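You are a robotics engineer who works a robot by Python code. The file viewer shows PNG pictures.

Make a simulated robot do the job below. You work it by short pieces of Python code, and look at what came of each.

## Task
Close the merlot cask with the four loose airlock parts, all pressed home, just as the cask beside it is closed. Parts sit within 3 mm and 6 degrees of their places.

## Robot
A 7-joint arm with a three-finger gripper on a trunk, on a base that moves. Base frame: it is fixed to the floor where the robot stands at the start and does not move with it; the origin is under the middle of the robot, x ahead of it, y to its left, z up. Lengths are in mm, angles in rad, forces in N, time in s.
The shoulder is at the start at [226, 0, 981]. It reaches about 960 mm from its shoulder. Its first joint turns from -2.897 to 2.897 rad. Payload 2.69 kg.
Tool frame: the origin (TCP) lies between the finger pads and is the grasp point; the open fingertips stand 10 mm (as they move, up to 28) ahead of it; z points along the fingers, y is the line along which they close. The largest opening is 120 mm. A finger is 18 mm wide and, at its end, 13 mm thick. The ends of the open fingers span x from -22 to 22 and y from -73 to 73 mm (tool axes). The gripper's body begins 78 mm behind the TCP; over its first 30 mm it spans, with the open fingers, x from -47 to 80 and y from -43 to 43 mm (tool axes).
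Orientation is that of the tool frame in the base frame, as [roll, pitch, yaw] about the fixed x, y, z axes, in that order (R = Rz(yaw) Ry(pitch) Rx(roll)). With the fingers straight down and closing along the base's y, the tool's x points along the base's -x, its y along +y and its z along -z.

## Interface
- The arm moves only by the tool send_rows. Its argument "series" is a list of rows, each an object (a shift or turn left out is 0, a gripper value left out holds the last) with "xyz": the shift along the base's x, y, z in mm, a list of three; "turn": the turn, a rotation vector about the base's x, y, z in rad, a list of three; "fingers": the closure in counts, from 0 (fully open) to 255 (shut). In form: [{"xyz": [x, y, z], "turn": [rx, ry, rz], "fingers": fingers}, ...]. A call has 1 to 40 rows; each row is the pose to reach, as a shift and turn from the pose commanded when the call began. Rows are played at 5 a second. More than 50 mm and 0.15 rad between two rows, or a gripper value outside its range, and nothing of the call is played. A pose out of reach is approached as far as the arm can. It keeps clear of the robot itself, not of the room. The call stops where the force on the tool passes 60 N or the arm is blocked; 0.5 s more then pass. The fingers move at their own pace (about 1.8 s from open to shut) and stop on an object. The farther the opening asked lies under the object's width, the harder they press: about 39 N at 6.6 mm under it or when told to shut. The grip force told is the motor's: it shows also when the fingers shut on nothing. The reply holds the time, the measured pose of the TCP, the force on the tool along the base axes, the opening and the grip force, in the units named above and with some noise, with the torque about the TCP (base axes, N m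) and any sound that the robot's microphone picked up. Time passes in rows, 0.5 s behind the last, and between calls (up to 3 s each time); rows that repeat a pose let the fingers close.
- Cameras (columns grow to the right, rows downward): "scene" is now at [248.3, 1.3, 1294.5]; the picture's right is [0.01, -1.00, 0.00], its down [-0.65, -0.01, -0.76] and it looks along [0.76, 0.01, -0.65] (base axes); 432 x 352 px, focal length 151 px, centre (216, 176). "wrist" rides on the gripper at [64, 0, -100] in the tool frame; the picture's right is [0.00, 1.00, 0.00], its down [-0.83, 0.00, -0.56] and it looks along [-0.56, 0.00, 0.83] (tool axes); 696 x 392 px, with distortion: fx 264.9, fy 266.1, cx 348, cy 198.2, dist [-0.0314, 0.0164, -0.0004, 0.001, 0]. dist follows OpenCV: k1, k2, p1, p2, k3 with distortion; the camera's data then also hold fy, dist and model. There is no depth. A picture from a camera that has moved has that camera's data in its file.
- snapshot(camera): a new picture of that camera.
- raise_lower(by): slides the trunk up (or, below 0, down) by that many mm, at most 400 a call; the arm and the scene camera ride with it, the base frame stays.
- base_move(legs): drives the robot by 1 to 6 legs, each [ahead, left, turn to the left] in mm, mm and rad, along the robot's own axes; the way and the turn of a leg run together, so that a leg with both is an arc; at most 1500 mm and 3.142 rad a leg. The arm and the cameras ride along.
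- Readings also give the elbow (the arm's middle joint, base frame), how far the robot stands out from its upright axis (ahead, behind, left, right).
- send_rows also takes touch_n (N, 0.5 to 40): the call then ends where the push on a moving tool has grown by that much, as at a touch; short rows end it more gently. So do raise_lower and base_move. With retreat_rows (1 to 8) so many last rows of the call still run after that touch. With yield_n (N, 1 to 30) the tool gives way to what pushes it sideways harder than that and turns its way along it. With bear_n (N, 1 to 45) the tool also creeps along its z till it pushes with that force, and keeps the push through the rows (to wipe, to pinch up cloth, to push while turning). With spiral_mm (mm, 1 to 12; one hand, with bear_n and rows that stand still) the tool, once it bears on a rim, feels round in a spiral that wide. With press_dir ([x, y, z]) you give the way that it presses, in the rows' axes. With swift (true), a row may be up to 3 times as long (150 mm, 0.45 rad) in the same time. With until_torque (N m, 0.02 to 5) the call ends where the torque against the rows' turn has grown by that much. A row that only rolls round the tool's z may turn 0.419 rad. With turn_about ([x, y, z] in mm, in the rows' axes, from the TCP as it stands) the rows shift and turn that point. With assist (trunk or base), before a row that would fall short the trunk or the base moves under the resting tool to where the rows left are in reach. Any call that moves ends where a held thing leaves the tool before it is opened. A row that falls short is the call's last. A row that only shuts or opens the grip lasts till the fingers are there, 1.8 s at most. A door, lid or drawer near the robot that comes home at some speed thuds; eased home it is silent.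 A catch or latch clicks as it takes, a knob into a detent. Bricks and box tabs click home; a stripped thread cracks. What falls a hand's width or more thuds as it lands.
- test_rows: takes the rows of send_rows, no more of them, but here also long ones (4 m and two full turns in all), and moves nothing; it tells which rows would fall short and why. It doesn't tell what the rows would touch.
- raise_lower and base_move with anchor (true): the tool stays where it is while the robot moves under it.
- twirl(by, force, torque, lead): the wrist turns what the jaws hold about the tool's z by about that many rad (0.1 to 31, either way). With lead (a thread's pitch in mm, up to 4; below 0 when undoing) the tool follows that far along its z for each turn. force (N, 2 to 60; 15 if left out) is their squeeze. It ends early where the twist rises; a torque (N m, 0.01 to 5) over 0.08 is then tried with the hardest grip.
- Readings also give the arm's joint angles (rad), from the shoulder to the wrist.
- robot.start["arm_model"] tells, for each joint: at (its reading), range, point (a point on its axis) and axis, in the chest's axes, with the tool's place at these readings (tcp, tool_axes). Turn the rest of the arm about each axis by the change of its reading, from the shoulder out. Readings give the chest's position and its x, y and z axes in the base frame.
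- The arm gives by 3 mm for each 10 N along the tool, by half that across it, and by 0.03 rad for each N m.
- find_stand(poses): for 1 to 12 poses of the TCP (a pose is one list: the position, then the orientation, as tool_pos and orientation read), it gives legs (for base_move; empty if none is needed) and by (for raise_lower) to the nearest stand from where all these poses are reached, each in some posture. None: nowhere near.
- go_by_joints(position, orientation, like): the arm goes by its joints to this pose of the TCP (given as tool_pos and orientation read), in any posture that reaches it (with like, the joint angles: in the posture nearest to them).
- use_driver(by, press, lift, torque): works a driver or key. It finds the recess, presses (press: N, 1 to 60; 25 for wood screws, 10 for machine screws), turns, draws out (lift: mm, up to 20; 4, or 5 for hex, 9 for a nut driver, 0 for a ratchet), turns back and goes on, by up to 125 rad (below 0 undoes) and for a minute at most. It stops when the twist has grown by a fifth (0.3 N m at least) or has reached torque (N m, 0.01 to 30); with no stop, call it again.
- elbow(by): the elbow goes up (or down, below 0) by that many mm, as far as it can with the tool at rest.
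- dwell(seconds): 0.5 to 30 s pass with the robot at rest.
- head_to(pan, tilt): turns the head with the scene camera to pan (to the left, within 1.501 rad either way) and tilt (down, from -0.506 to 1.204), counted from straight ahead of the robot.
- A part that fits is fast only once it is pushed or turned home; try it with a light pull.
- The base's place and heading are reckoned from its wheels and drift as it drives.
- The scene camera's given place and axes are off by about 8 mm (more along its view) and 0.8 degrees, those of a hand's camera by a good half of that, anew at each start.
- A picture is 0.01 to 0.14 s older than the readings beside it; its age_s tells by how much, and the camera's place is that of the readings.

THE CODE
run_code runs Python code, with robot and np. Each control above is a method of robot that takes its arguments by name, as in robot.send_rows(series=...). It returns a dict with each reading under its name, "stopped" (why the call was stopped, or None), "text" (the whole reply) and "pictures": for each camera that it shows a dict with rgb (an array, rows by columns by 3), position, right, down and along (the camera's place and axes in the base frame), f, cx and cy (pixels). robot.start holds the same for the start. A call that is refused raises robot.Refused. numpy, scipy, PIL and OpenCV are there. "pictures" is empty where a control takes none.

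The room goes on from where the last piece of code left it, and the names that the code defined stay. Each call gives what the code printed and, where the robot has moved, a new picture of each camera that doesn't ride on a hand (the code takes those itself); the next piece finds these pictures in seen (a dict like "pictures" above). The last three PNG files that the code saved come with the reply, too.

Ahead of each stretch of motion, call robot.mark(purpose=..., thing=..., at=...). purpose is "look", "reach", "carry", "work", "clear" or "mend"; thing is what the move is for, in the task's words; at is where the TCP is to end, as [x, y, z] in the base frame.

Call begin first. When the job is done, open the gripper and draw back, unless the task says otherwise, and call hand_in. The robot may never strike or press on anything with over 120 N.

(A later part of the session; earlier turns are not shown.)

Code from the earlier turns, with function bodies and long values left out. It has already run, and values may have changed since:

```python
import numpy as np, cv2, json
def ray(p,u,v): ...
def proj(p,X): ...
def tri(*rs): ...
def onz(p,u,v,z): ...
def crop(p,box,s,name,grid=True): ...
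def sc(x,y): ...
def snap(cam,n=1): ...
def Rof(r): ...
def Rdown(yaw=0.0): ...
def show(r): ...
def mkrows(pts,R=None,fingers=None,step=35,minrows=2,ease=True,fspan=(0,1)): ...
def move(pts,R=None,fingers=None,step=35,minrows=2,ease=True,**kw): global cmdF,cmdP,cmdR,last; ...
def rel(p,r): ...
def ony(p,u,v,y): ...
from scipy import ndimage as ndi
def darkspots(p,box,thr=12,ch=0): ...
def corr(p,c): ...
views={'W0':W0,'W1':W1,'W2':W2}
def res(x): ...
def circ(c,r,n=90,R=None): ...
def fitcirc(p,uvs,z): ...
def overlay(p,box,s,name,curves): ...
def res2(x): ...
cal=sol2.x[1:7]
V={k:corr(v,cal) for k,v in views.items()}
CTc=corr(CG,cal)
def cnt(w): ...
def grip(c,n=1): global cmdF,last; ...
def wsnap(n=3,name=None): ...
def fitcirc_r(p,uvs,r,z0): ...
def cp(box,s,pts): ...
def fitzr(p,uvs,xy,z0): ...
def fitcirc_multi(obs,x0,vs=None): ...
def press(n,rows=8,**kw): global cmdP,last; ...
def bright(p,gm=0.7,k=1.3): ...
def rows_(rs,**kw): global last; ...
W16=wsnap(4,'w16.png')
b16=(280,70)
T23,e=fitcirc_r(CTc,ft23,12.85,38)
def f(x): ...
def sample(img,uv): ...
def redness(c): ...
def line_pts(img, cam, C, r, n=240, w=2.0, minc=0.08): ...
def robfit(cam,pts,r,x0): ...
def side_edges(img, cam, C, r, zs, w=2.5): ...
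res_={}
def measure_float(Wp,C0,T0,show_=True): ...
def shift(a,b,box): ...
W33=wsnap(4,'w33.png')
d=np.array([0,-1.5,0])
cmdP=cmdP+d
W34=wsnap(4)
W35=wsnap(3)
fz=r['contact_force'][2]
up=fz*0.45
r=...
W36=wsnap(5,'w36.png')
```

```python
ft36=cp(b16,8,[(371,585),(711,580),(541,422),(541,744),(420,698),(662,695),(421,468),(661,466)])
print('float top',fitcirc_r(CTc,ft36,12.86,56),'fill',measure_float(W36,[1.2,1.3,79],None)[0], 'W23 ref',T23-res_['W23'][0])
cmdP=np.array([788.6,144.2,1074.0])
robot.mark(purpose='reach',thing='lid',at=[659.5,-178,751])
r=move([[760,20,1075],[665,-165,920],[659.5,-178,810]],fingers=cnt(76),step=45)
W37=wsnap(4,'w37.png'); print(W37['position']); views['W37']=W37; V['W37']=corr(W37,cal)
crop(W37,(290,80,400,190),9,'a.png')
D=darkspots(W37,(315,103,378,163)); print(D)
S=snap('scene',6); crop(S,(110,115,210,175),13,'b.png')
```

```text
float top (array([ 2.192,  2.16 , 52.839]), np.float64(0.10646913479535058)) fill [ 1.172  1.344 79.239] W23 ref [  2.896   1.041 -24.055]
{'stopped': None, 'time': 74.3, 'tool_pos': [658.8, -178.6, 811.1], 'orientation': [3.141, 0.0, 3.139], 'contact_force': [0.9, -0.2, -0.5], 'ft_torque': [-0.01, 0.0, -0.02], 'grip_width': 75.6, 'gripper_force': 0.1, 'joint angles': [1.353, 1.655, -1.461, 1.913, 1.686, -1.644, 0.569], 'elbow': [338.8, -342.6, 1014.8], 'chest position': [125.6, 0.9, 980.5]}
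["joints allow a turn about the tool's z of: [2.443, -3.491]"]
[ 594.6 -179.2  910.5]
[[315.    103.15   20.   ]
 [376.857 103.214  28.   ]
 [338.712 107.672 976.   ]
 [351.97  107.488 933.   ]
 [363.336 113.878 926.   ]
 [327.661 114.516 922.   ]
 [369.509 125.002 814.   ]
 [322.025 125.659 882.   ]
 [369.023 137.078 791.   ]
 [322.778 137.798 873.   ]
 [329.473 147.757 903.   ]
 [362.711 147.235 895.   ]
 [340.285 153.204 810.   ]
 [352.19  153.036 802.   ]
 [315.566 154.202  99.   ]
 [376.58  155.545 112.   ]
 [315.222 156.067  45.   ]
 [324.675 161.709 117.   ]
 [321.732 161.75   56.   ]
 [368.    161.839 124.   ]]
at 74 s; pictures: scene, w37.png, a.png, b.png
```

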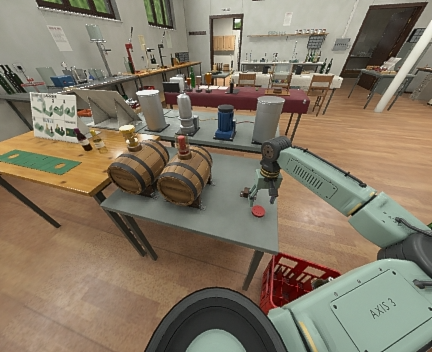

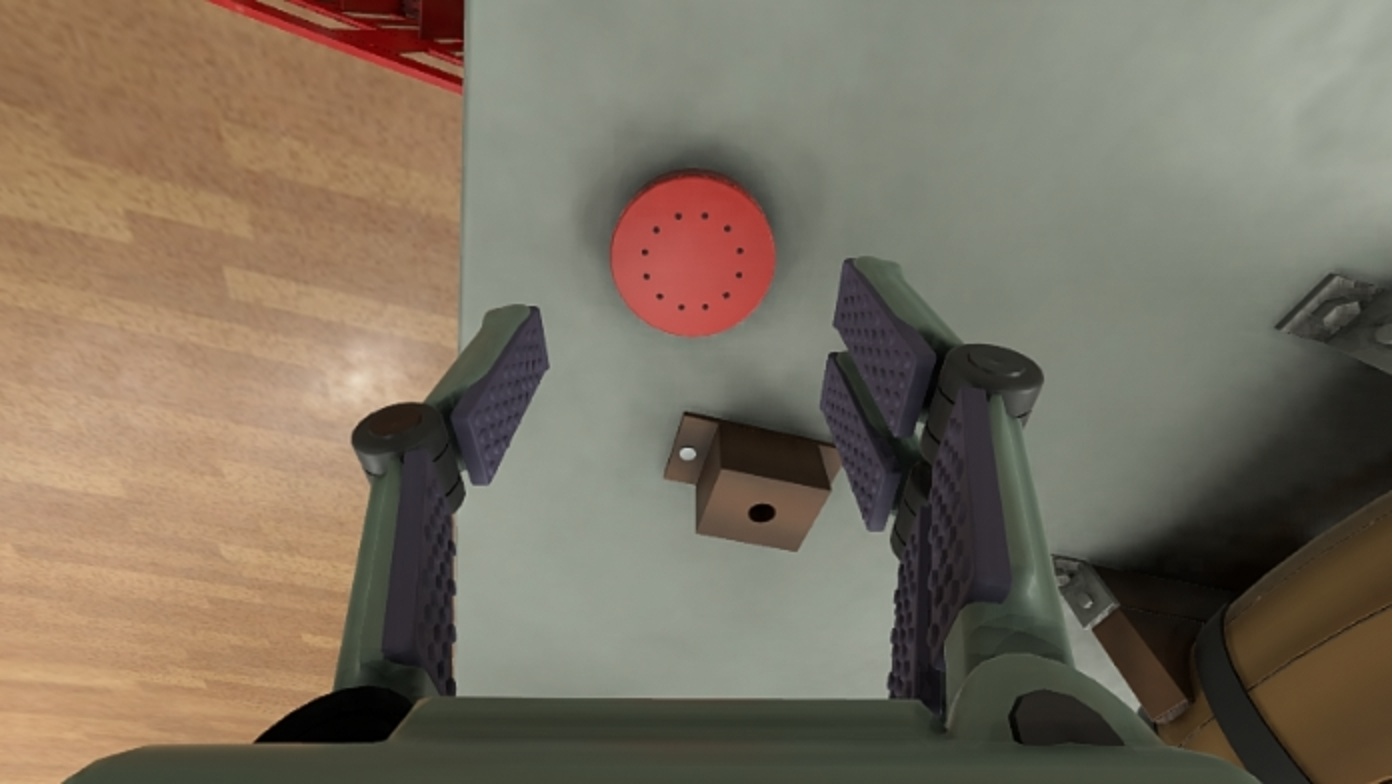

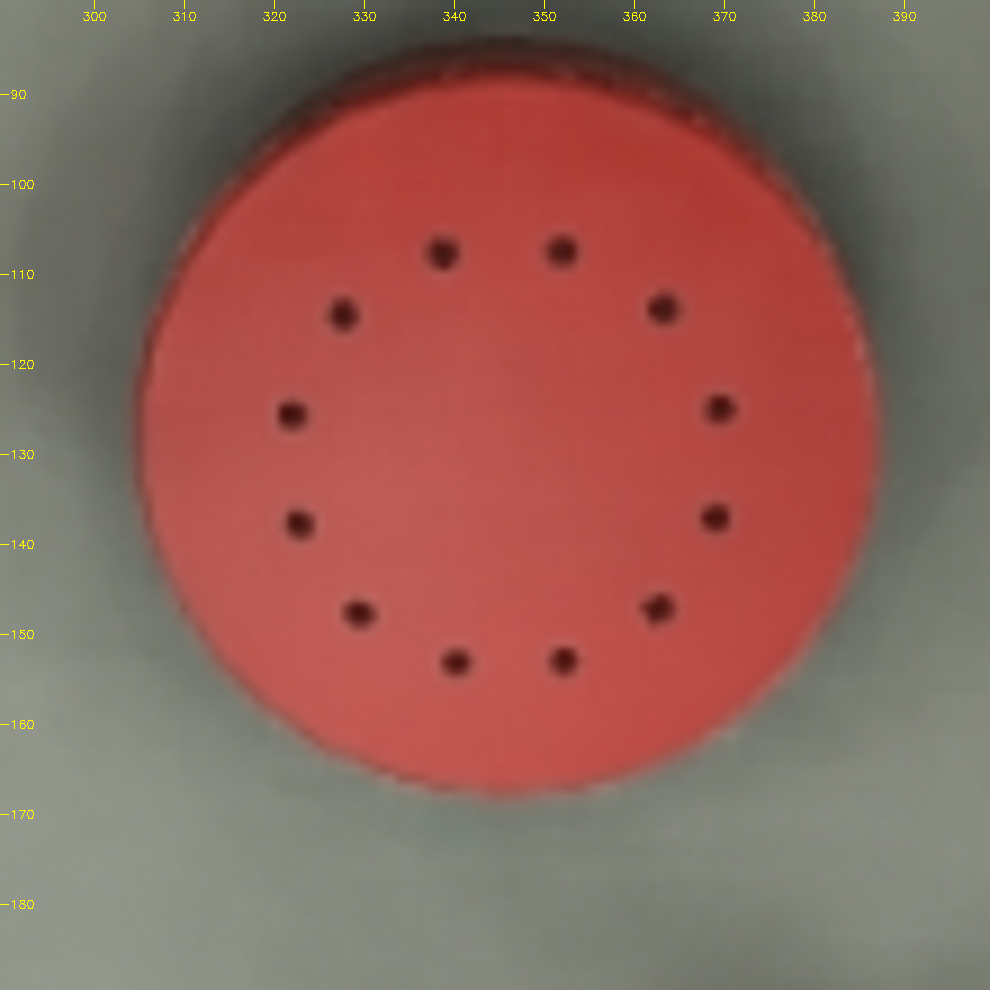

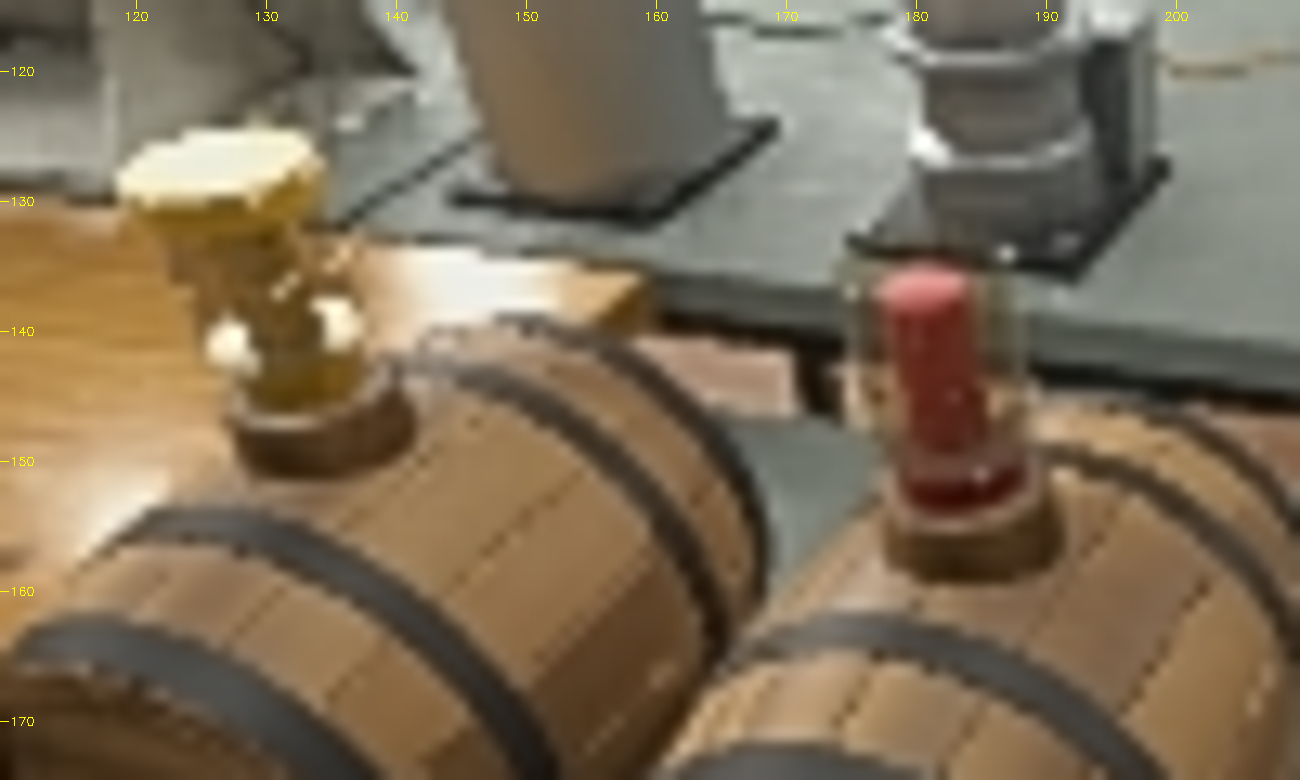

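```python
def liddots(Wp,box):
    D=darkspots(Wp,box); return D[D[:,2]>400][:,:2]
dd=liddots(W37,(315,103,378,163)); L37,e=fitcirc_r(CTc,dd,17.0,79); print(len(dd),L37,e, fitcirc_r(V['W37'],dd,17.0,731))
print(fitcirc(CTc,cp((290,80),9,[(135,430),(882,430),(505,76),(505,799),(245,180),(770,180),(245,690),(775,690)]),L37[2]))
tgt=np.array([659.5-L37[0],-178+L37[1]-0.2,810-(L37[2]-20.5)]); print(tgt)
robot.mark(purpose='reach',thing='lid',at=[float(x) for x in tgt])
r=move([tgt+[0,0,30],tgt+[0,0,8]],fingers=cnt(68),step=20)
r=move([tgt],step=3,ease=False,touch_n=4)
W38=wsnap(4); print(W38['position'])
crop(W38,(265,105,425,245),6,'a.png')
dd=liddots(W38,(305,137,385,208)); print(len(dd),fitcirc_r(CTc,dd,17.0,20))
```

```text
12 [-0.84   1.326 81.458] 0.03365198687297877 (array([ 660.902, -178.069,  729.406]), np.float64(0.04132864891294474))
(array([-0.828,  1.489, 28.873]), np.float64(0.14147870796500328))
[ 660.34  -176.874  749.042]
{'stopped': None, 'time': 75.5, 'tool_pos': [659.7, -177.8, 757.5], 'orientation': [-3.14, 0.0, 3.139], 'contact_force': [0.2, -0.3, 0.0], 'ft_torque': [0.0, -0.01, 0.03], 'grip_width': 68.3, 'gripper_force': 0.1, 'joint angles': [1.351, 1.604, -1.546, 1.929, 1.607, -1.581, 0.578], 'elbow': [336.0, -343.1, 989.7], 'chest position': [125.4, -0.6, 975.9]}
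["joints allow a turn about the tool's z of: [2.443, -3.491]"]
{'stopped': None, 'time': 76.4, 'tool_pos': [660.4, -176.0, 748.8], 'orientation': [3.141, 0.0, 3.139], 'contact_force': [0.2, -0.3, -0.6], 'ft_torque': [-0.03, 0.0, -0.01], 'grip_width': 68.3, 'gripper_force': 0.1, 'joint angles': [1.353, 1.59, -1.56, 1.929, 1.592, -1.573, 0.578], 'elbow': [336.9, -343.5, 984.6], 'chest position': [125.4, -0.6, 975.9]}
["joints allow a turn about the tool's z of: [2.443, -3.491]"]
[ 595.1 -177.7  849.1]
9 (array([-1.175, -0.893, 20.808]), np.float64(0.03402841368204079))
at 76 s; pictures: scene, a.png
```

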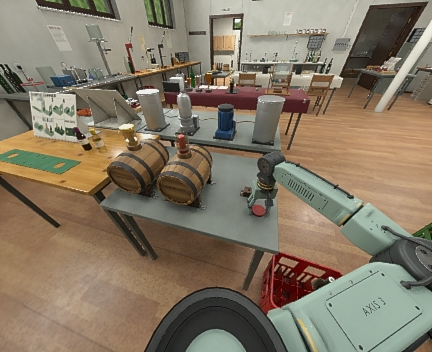

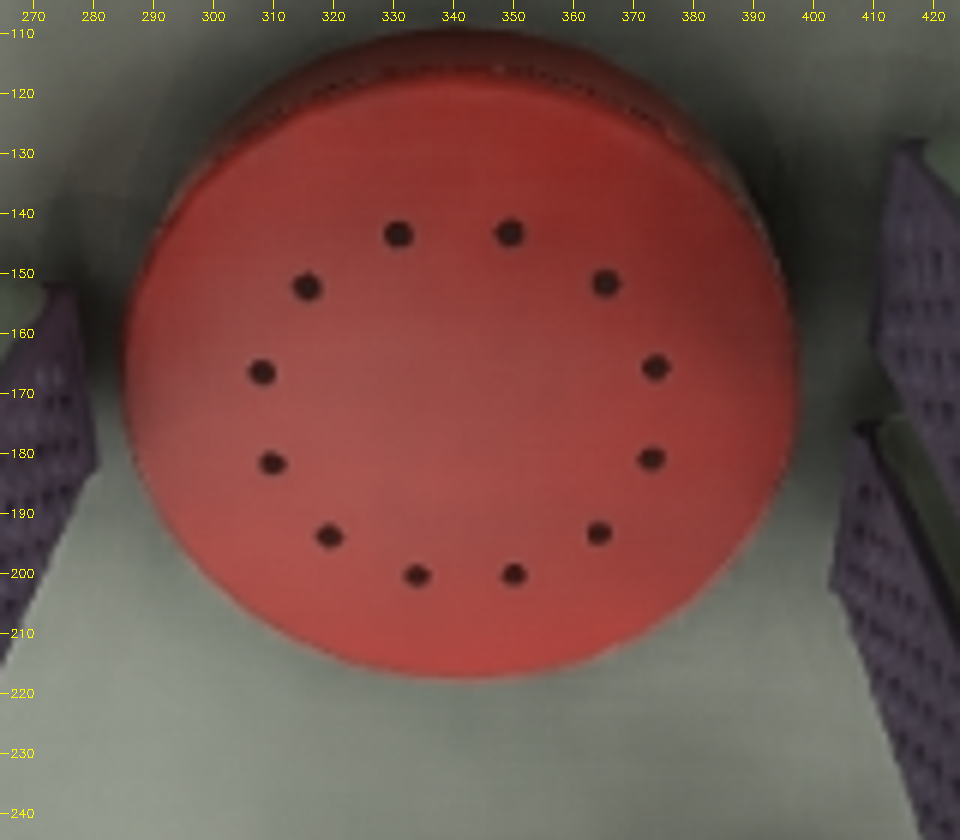

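```python
d=[0.8,-0.9,0]
r=rows_([{'xyz':d,'fingers':cnt(60)},{'xyz':d,'fingers':cnt(49)},{'xyz':d,'fingers':cnt(49)},{'xyz':d,'fingers':cnt(49)}])
cmdP=cmdP+d
if r['gripper_force']>15 and r['grip_width']>52:
    robot.mark(purpose='carry',thing='lid',at=[788,145,1052])
    r=move([[661,-176,860],[715,-60,1060],[740,100,1090]],step=45)
    W39=wsnap(4,'w39.png'); print(W39['position']); views['W39']=W39; V['W39']=corr(W39,cal)
    crop(W39,(265,105,425,245),6,'a.png')
```

```text
{'stopped': None, 'time': 77.7, 'tool_pos': [660.7, -176.1, 749.9], 'orientation': [3.141, 0.0, 3.139], 'contact_force': [0.1, 0.9, 0.2], 'ft_torque': [-0.02, 0.0, 0.05], 'grip_width': 57.0, 'gripper_force': 38.1, 'joint angles': [1.351, 1.59, -1.56, 1.925, 1.592, -1.573, 0.576], 'elbow': [339.8, -344.4, 981.3], 'chest position': [125.4, -0.6, 975.9]}
['mean force: [0.31, 0.2, -0.19]', "joints allow a turn about the tool's z of: [2.443, -3.491]"]
{'stopped': None, 'time': 81.0, 'tool_pos': [739.5, 101.5, 1091.0], 'orientation': [-3.14, 0.002, 3.139], 'contact_force': [-0.1, 0.0, -0.6], 'ft_torque': [0.02, -0.01, 0.0], 'grip_width': 57.0, 'gripper_force': 38.1, 'joint angles': [0.538, 2.128, -1.312, 1.222, 2.044, -1.965, 0.857], 'elbow': [501.9, -126.8, 1173.8], 'chest position': [125.4, -0.6, 975.5]}
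["joints allow a turn about the tool's z of: [2.094, -3.84]"]
[ 674.7   98.5 1190.9]
at 81 s; pictures: scene, w39.png, a.png
```

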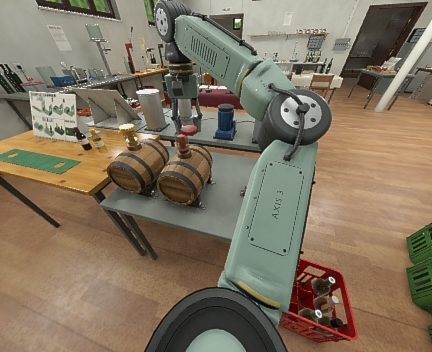

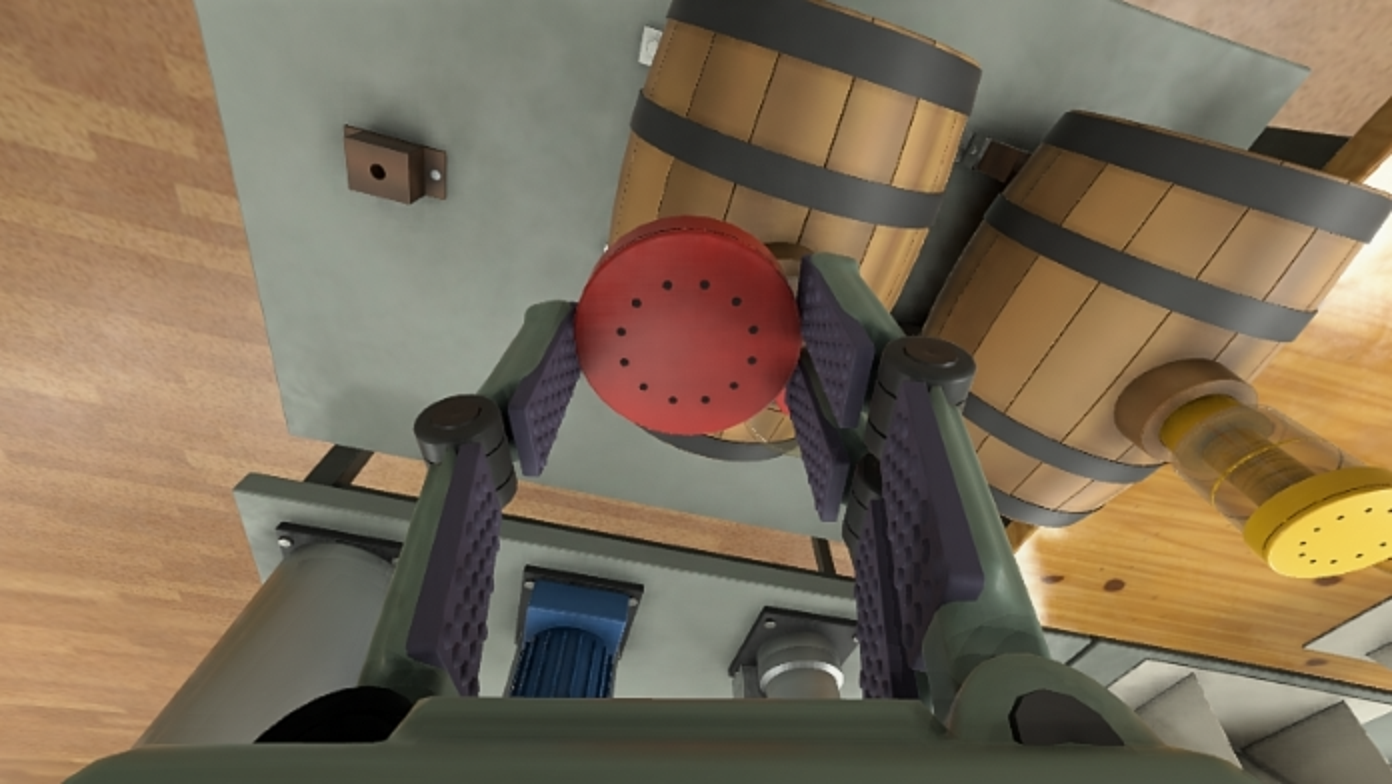

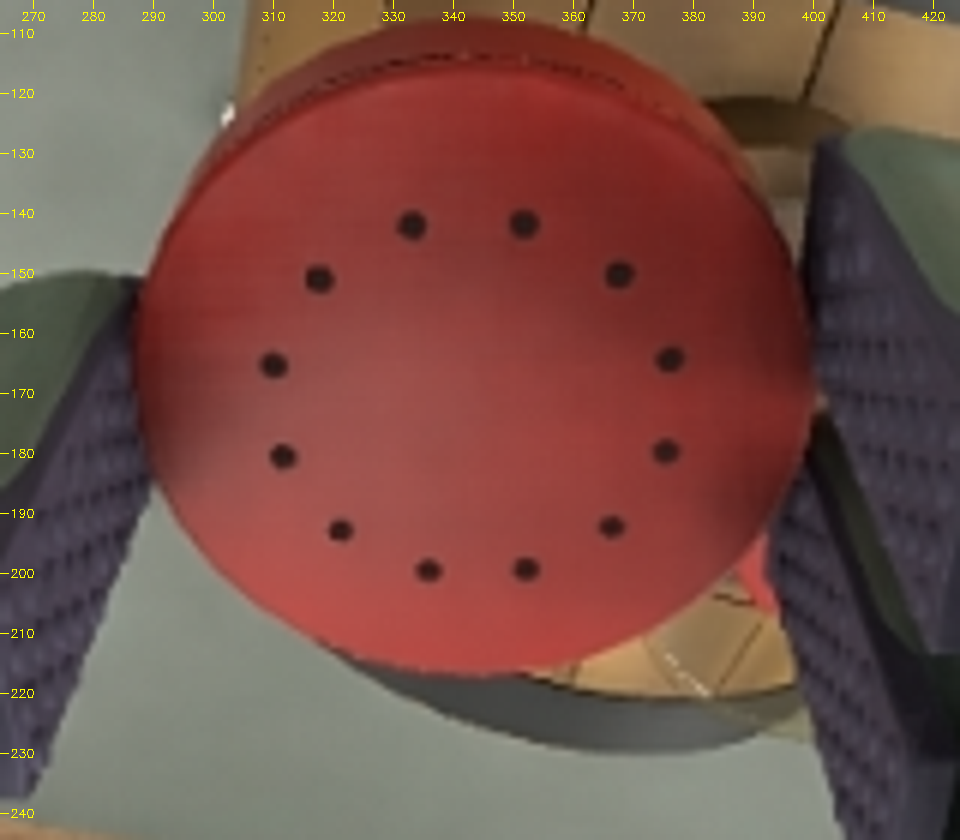

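```python
def liddots2(Wp,box):
    x0,y0,x1,y1=box
    g=Wp['rgb'][y0:y1,x0:x1,0].astype(float); d=ndi.median_filter(g,11)-g
    lab,n=ndi.label(d>20); out=[]
    for i in range(1,n+1):
        if 6<(lab==i).sum()<45:
            m=ndi.binary_dilation(lab==i); cy,cx=ndi.center_of_mass(np.clip(d,0,None)*m); out.append((cx+x0,cy+y0))
    return np.array(out)
dd=liddots2(W39,(303,135,384,207)); Lh,e=fitcirc_r(CTc,dd,17.0,20); print(len(dd),Lh,e)
r=move([[780,138,1088],[787.3,145,1083],[787.3,145,1074]],step=25)
W40=wsnap(5,'w40.png'); print(W40['position']); views['W40']=W40; V['W40']=corr(W40,cal)
crop(W40,(285,55,405,175),8,'a.png')
print(shift(W36,W40,(300,35,385,78)),shift(W16,W40,(300,35,385,78)))
```

```text
12 [-0.277  0.197 20.377] 0.06036819288554085
{'stopped': None, 'time': 82.2, 'tool_pos': [786.7, 145.7, 1075.3], 'orientation': [3.141, 0.0, 3.139], 'contact_force': [0.0, 0.7, 0.0], 'ft_torque': [-0.03, -0.01, -0.04], 'grip_width': 57.0, 'gripper_force': 38.0, 'joint angles': [0.312, 2.096, -1.428, 0.976, 1.953, -1.963, 0.78], 'elbow': [530.2, -62.8, 1160.7], 'chest position': [125.3, -0.6, 975.4]}
["joints allow a turn about the tool's z of: [2.269, -3.665]"]
[ 722.2  144.7 1175. ]
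(0.9890769260821374, array([-0.971,  2.067])) (0.987142422803252, array([ 0.589, -0.827]))
at 82 s; pictures: scene, w40.png, a.png
```

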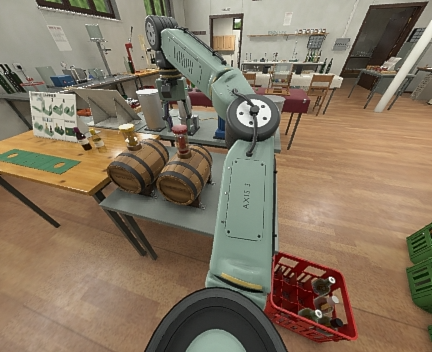

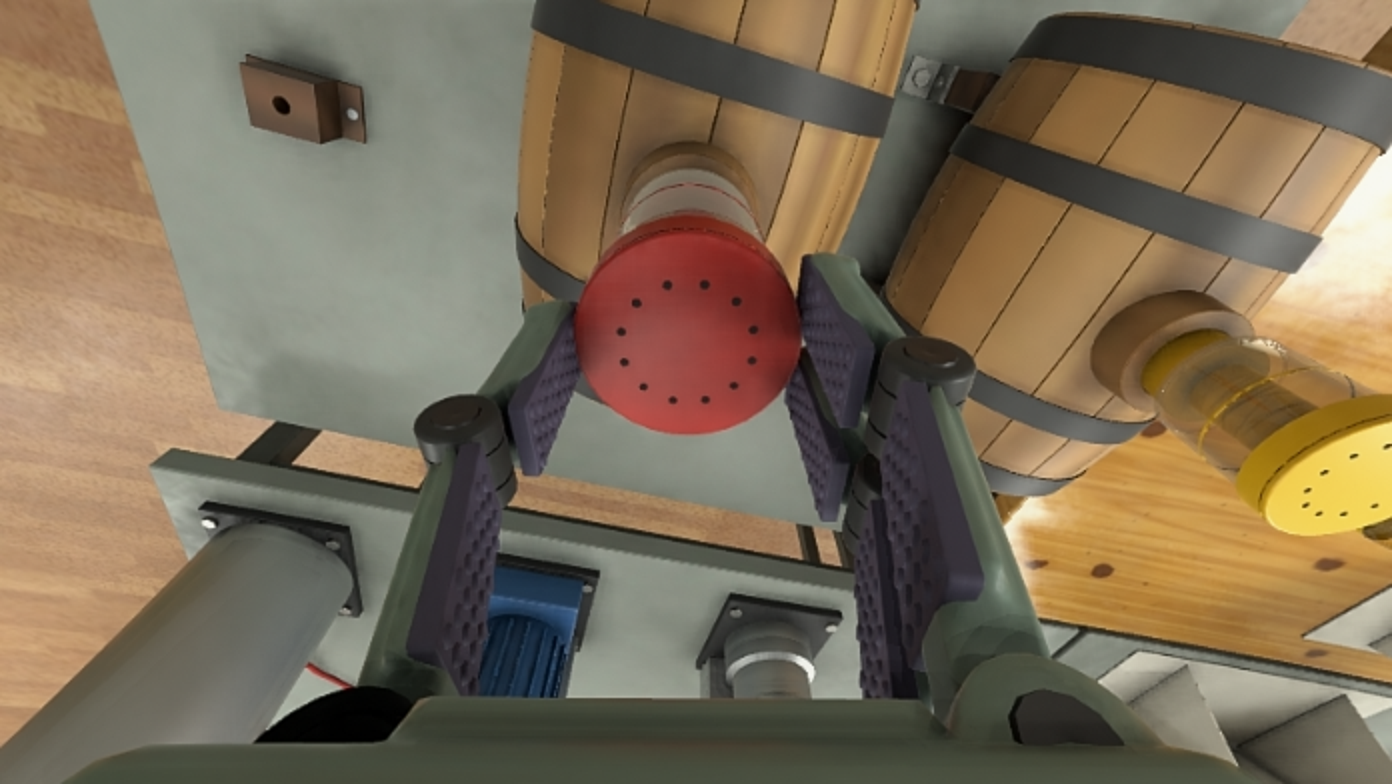

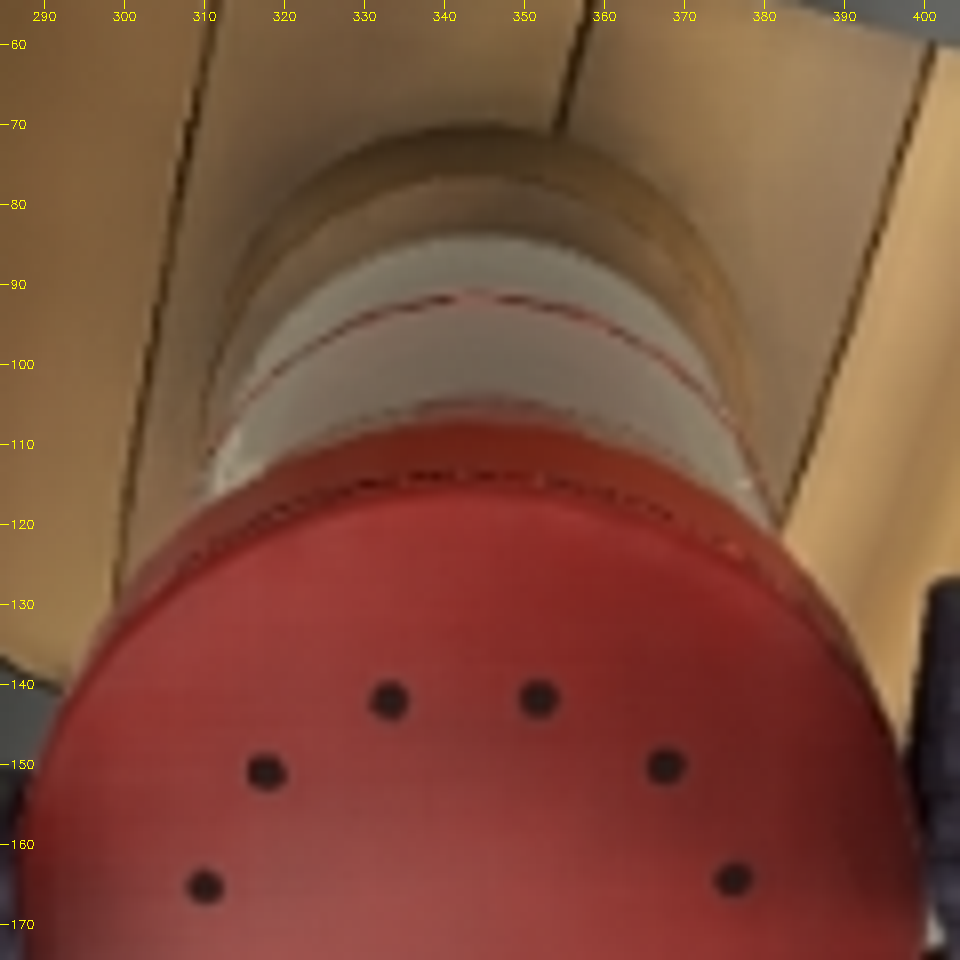

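```python
robot.mark(purpose='carry',thing='lid',at=[787,145.4,1052])
r=move([[787.0,145.2,1068],[787.0,145.2,1049]],step=3,ease=False,touch_n=4)
W41=wsnap(4,'w41.png'); print(W41['position']); views['W41']=W41; V['W41']=corr(W41,cal)
crop(W41,(285,55,405,175),8,'a.png')
dd=liddots2(W41,(303,135,384,207)); print(len(dd),fitcirc_r(CTc,dd,17.0,20))
```

```text
{'stopped': "stopped in row 9: the force on the tool changed by as much as was asked; the commanded pose now lies on the row's line, as far along as the tool got", 'time': 84.8, 'tool_pos': [786.0, 146.0, 1052.8], 'orientation': [3.141, 0.0, 3.139], 'contact_force': [-0.4, -0.2, 0.7], 'ft_torque': [0.01, 0.01, 0.01], 'grip_width': 57.0, 'gripper_force': 38.0, 'joint angles': [0.351, 2.073, -1.436, 1.058, 1.963, -1.915, 0.813], 'elbow': [534.7, -75.9, 1152.9], 'chest position': [125.4, -0.6, 975.4]}
["joints allow a turn about the tool's z of: [2.094, -3.84]", "stopped in row 9: the force on the tool changed by as much as was asked; the commanded pose now lies on the row's line, as far along as the tool got"]
[ 721.1  145.3 1151.4]
13 (array([ 3.343, -0.798, 11.82 ]), np.float64(8.38632925523154))
at 85 s; pictures: scene, w41.png, a.png
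```

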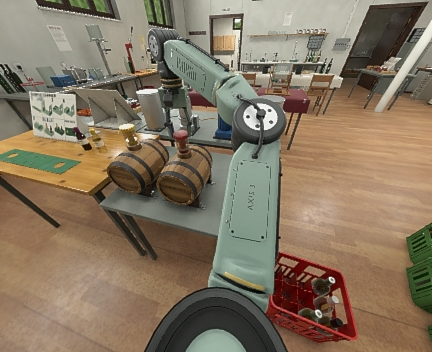

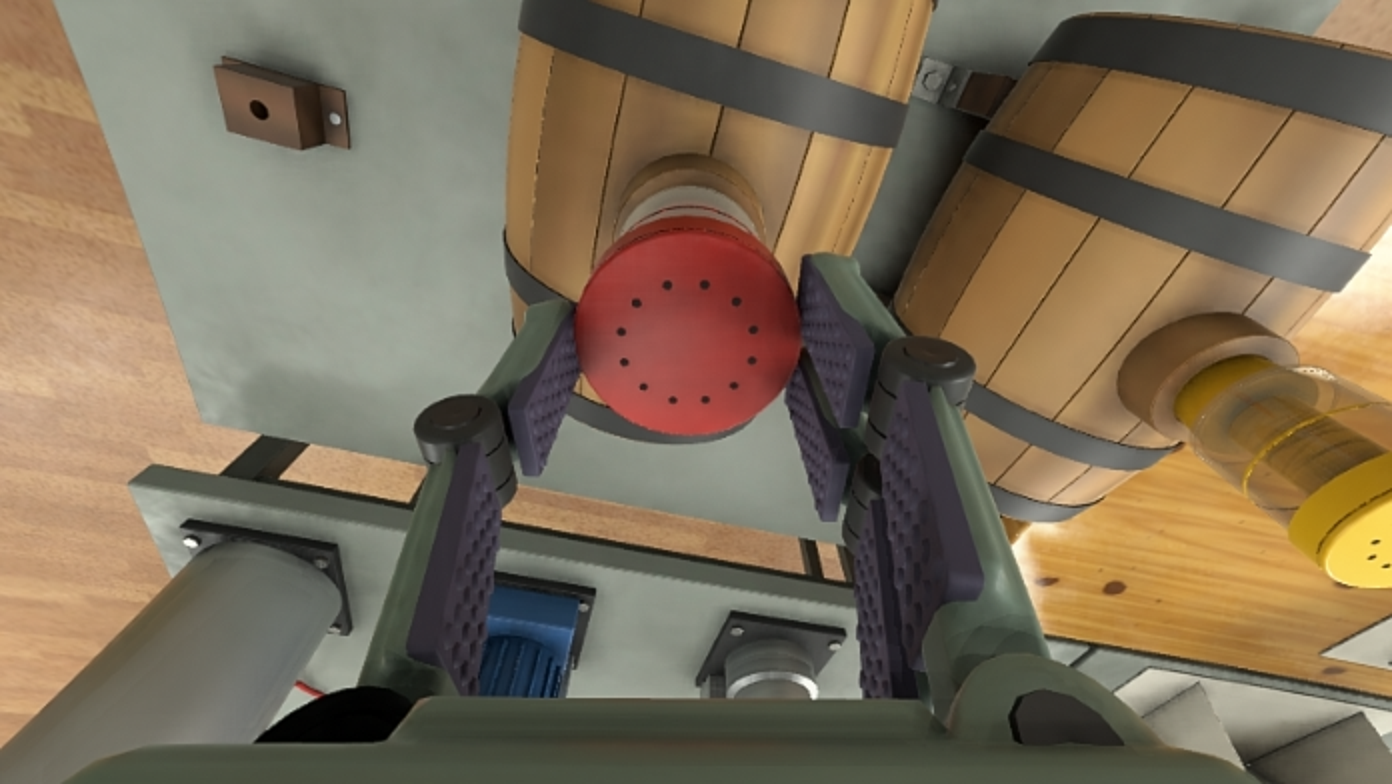

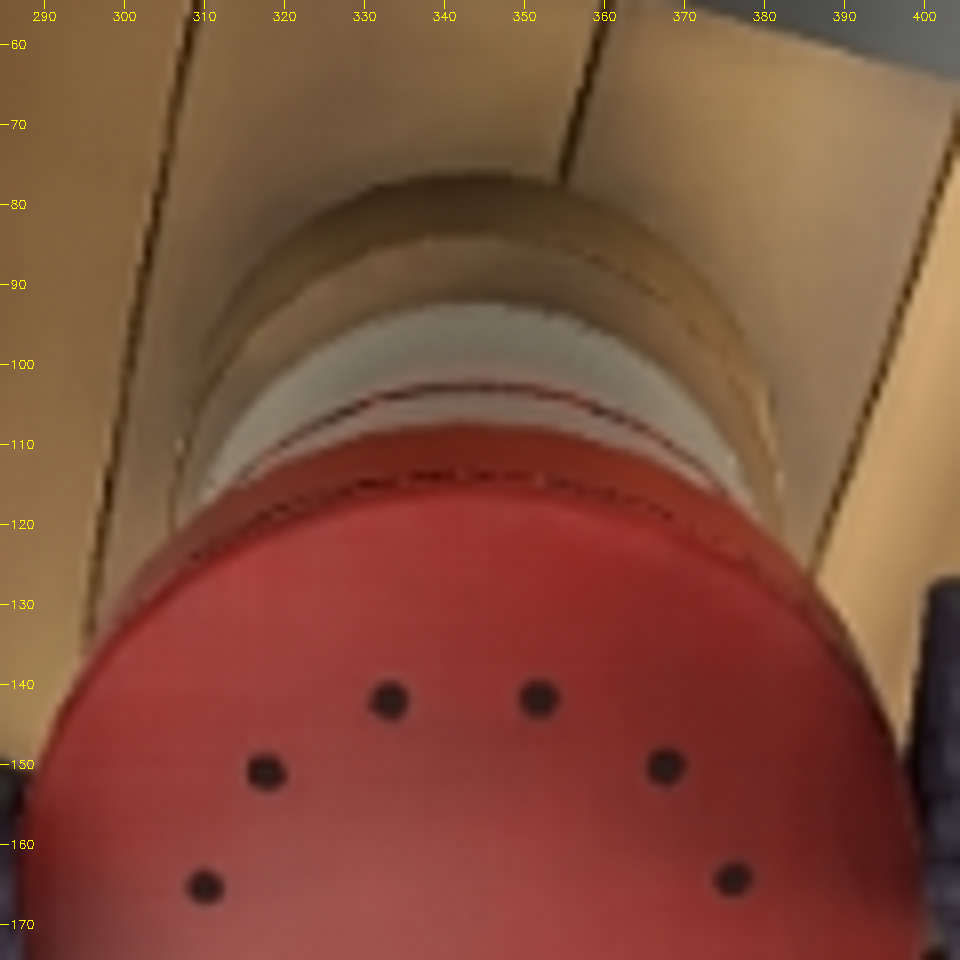

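```python
robot.mark(purpose='work',thing='lid',at=[787,145.4,1050])
r=rows_([{'xyz':[0.4,-0.2,0]},{'xyz':[0.8,-0.3,0]}]+[{'xyz':[1.0,-0.3,0]}]*6,bear_n=26)
W42=wsnap(4,'w42.png'); print(W42['position']); views['W42']=W42; V['W42']=corr(W42,cal)
crop(W42,(285,55,405,175),8,'a.png')
```

```text
{'stopped': None, 'time': 86.6, 'tool_pos': [786.6, 145.4, 1050.9], 'orientation': [3.132, 0.012, -3.141], 'contact_force': [2.1, 0.7, 25.0], 'ft_torque': [0.13, -0.08, 0.08], 'grip_width': 57.0, 'gripper_force': 37.9, 'joint angles': [0.361, 2.065, -1.426, 1.077, 1.957, -1.902, 0.819], 'elbow': [532.7, -78.7, 1151.3], 'chest position': [125.1, 0.3, 975.0]}
['mean force: [2.28, 0.06, 24.27]', "joints allow a turn about the tool's z of: [2.094, -3.84]", 'heard: snap']
[ 720.4  144.8 1148.7]
at 87 s; pictures: scene, w42.png, a.png
```

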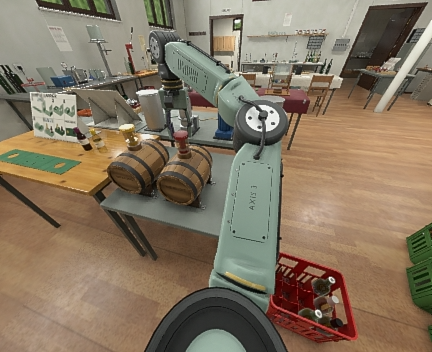

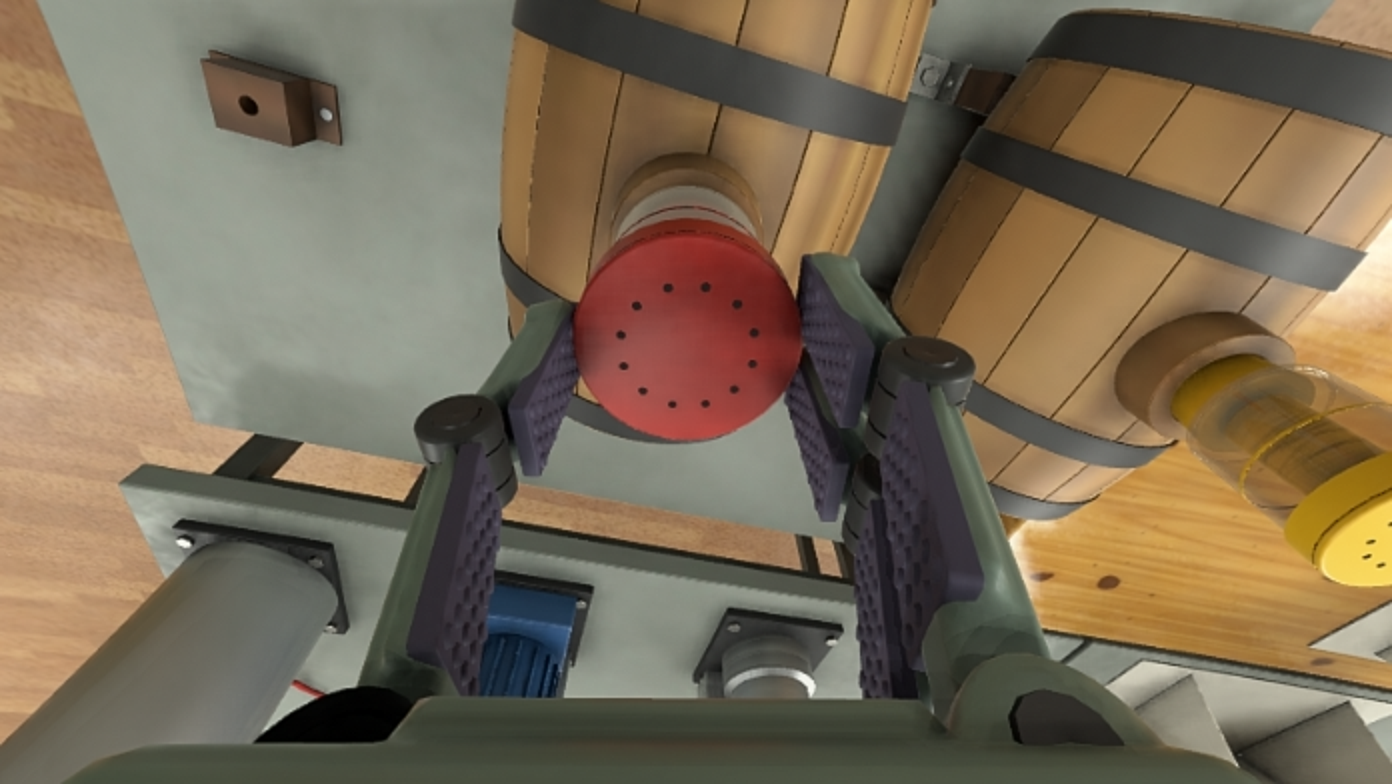

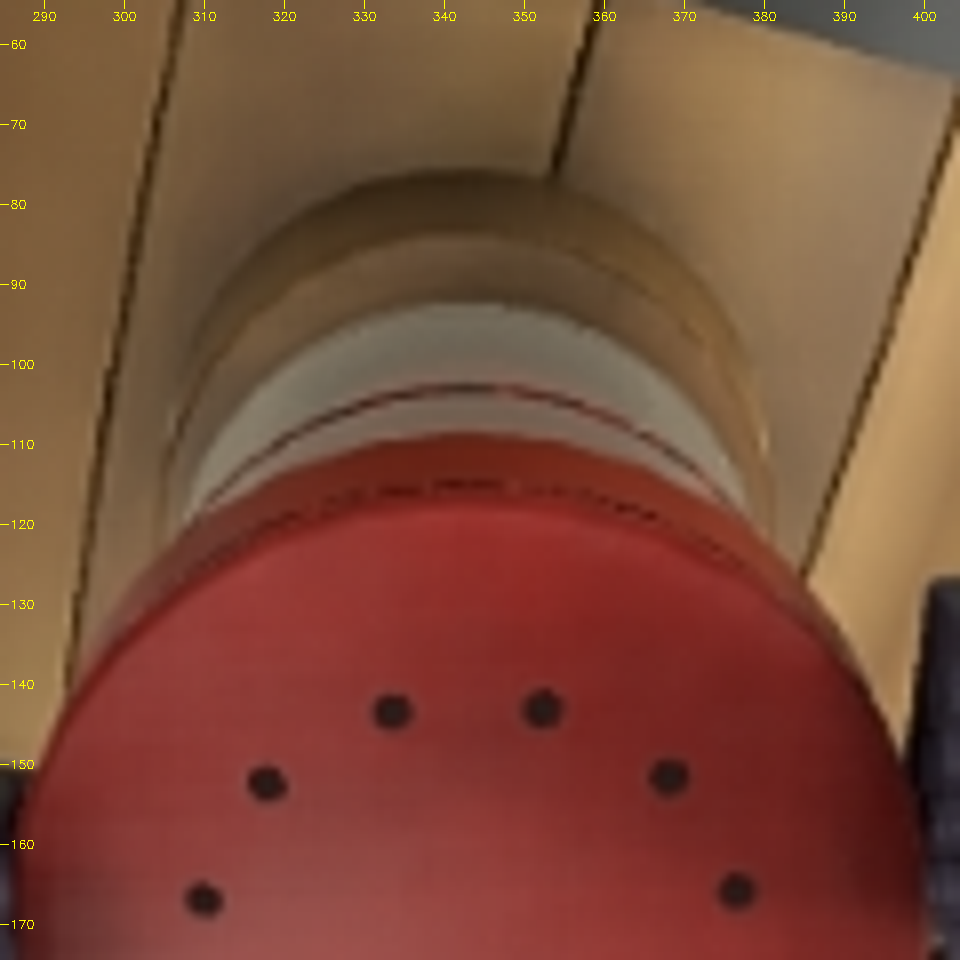

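```python
up=11.0
robot.mark(purpose='clear',thing='lid',at=[787,145,1076])
r=rows_([{'xyz':[-0.3,0,up*0.5]},{'xyz':[-0.7,0.2,up]},{'xyz':[-0.7,0.2,up]},{'xyz':[-0.7,0.2,up],'fingers':cnt(76)},{'xyz':[-0.7,0.2,up],'fingers':cnt(76)},{'xyz':[-0.7,0.2,up+8],'fingers':cnt(100)},{'xyz':[-0.7,0.2,up+18]},{'xyz':[-0.7,0.2,up+25]}])
W43=wsnap(5,'w43.png'); print(W43['position']); views['W43']=W43; V['W43']=corr(W43,cal)
crop(W43,(280,60,410,200),7,'a.png')
print(shift(W16,W43,(300,35,385,78)))
dd=liddots2(W43,(312,115,378,180)); print(len(dd),fitcirc_r(CTc,dd,17.0,44),fitcirc_r(V['W43'],dd,17.0,1032))
```

```text
{'stopped': None, 'time': 88.8, 'tool_pos': [786.9, 147.2, 1074.4], 'orientation': [-3.138, 0.004, 3.141], 'contact_force': [0.2, 0.4, -0.3], 'ft_torque': [0.02, -0.02, -0.03], 'grip_width': 99.6, 'gripper_force': 0.0, 'joint angles': [0.312, 2.091, -1.419, 0.983, 1.944, -1.963, 0.784], 'elbow': [529.7, -64.1, 1158.3], 'chest position': [127.0, 0.4, 975.2]}
["joints allow a turn about the tool's z of: [2.269, -3.665]"]
[ 722.2  145.1 1173.9]
(0.9835460962333299, array([ 0.679, -0.461]))
11 (array([-0.115,  0.681, 41.845]), np.float64(0.42062038576708005)) (array([ 788.029,  145.716, 1032.673]), np.float64(0.40108624682561))
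at 89 s; pictures: scene, w43.png, a.png
```

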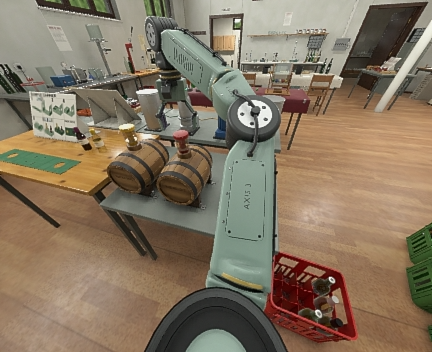

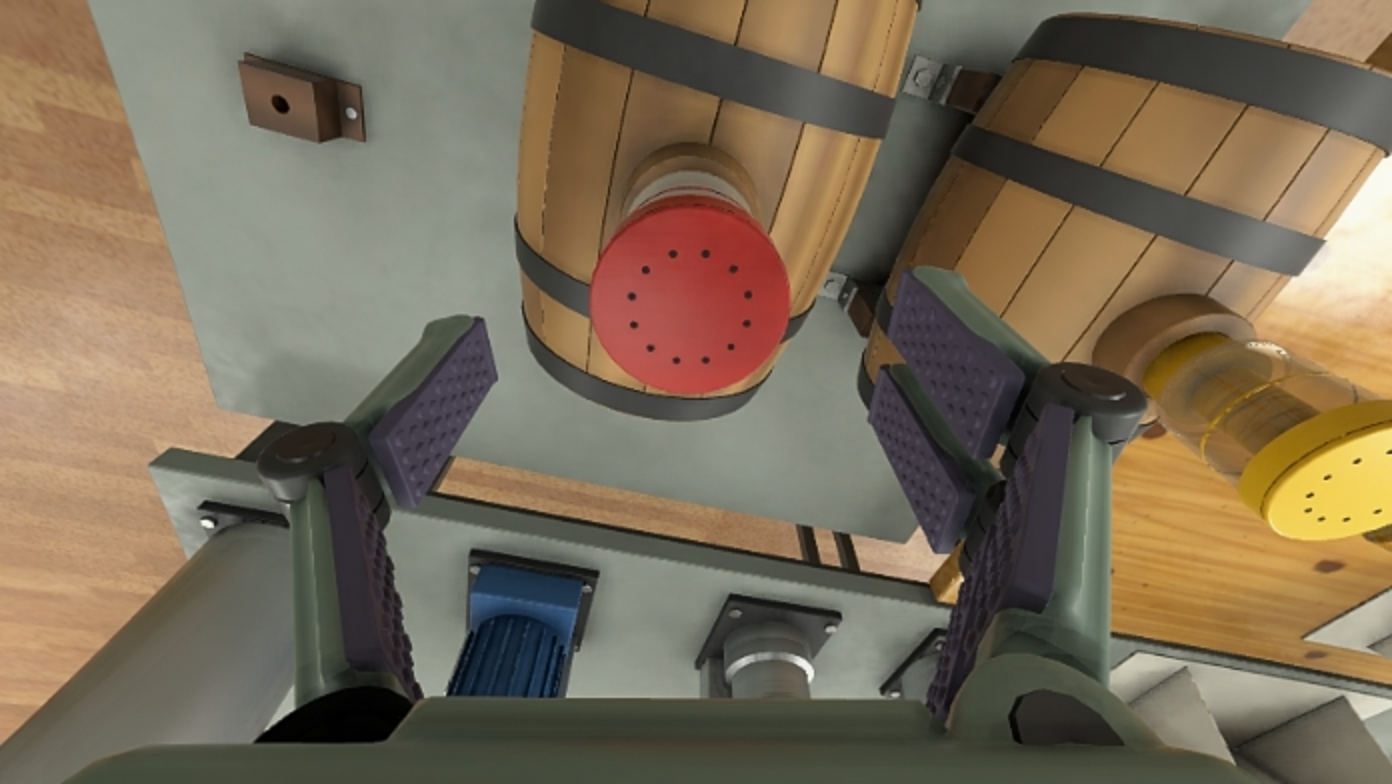

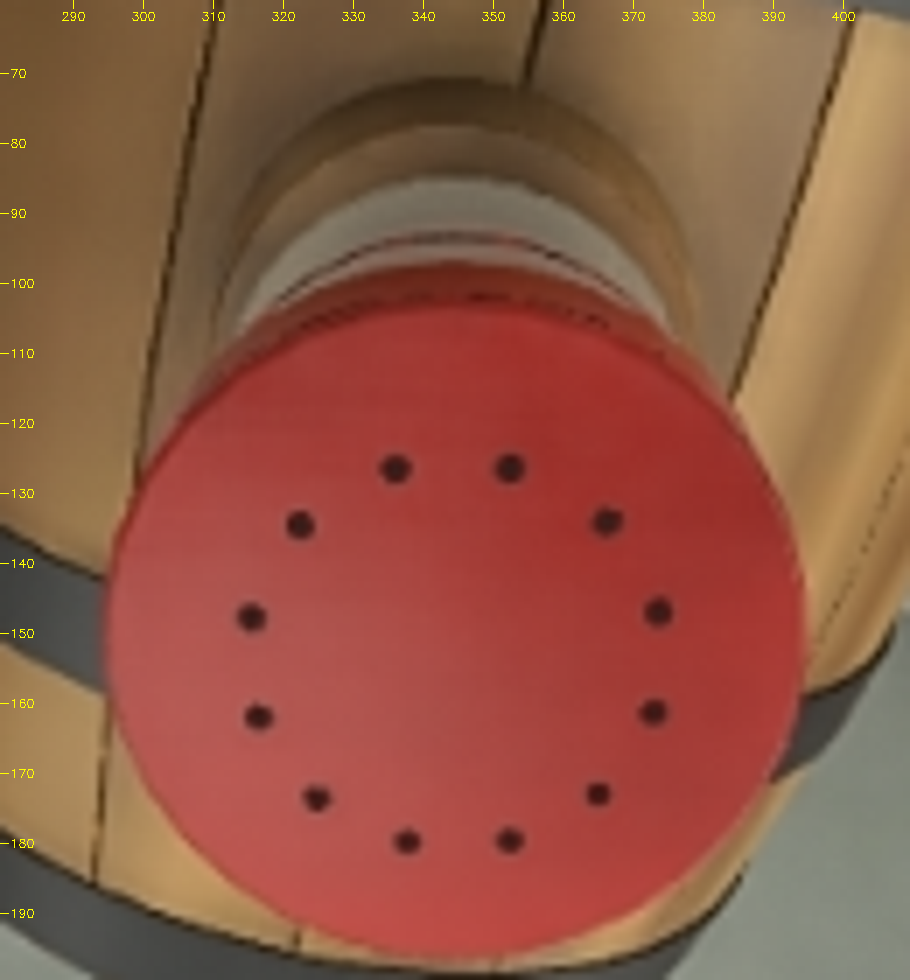

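```python
cmdP=np.array([786.8,146,1074.5])
robot.mark(purpose='clear',thing='airlock',at=[765,-35,1085])
r=move([[783,110,1086],[765,-35,1085]],fingers=0,step=45)
W44=wsnap(6,'w44.png'); print(W44['position']); views['W44']=W44; V['W44']=corr(W44,cal)
crop(W44,(510,80,696,230),7,'a.png')
S=snap('scene',6); crop(S,(110,115,210,175),13,'b.png')
```

```text
{'stopped': None, 'time': 90.5, 'tool_pos': [763.9, -35.5, 1084.1], 'orientation': [-3.141, 0.001, -3.14], 'contact_force': [-0.8, -0.4, -0.6], 'ft_torque': [-0.01, 0.0, 0.02], 'grip_width': 120.0, 'gripper_force': 0.0, 'joint angles': [0.745, 2.086, -1.302, 1.162, 1.977, -1.99, 0.574], 'elbow': [474.3, -186.4, 1159.1], 'chest position': [127.0, 0.4, 974.9]}
["joints allow a turn about the tool's z of: [2.443, -3.491]"]
[ 699.4  -35.3 1183.5]
at 90 s; pictures: scene, w44.png, a.png, b.png
```

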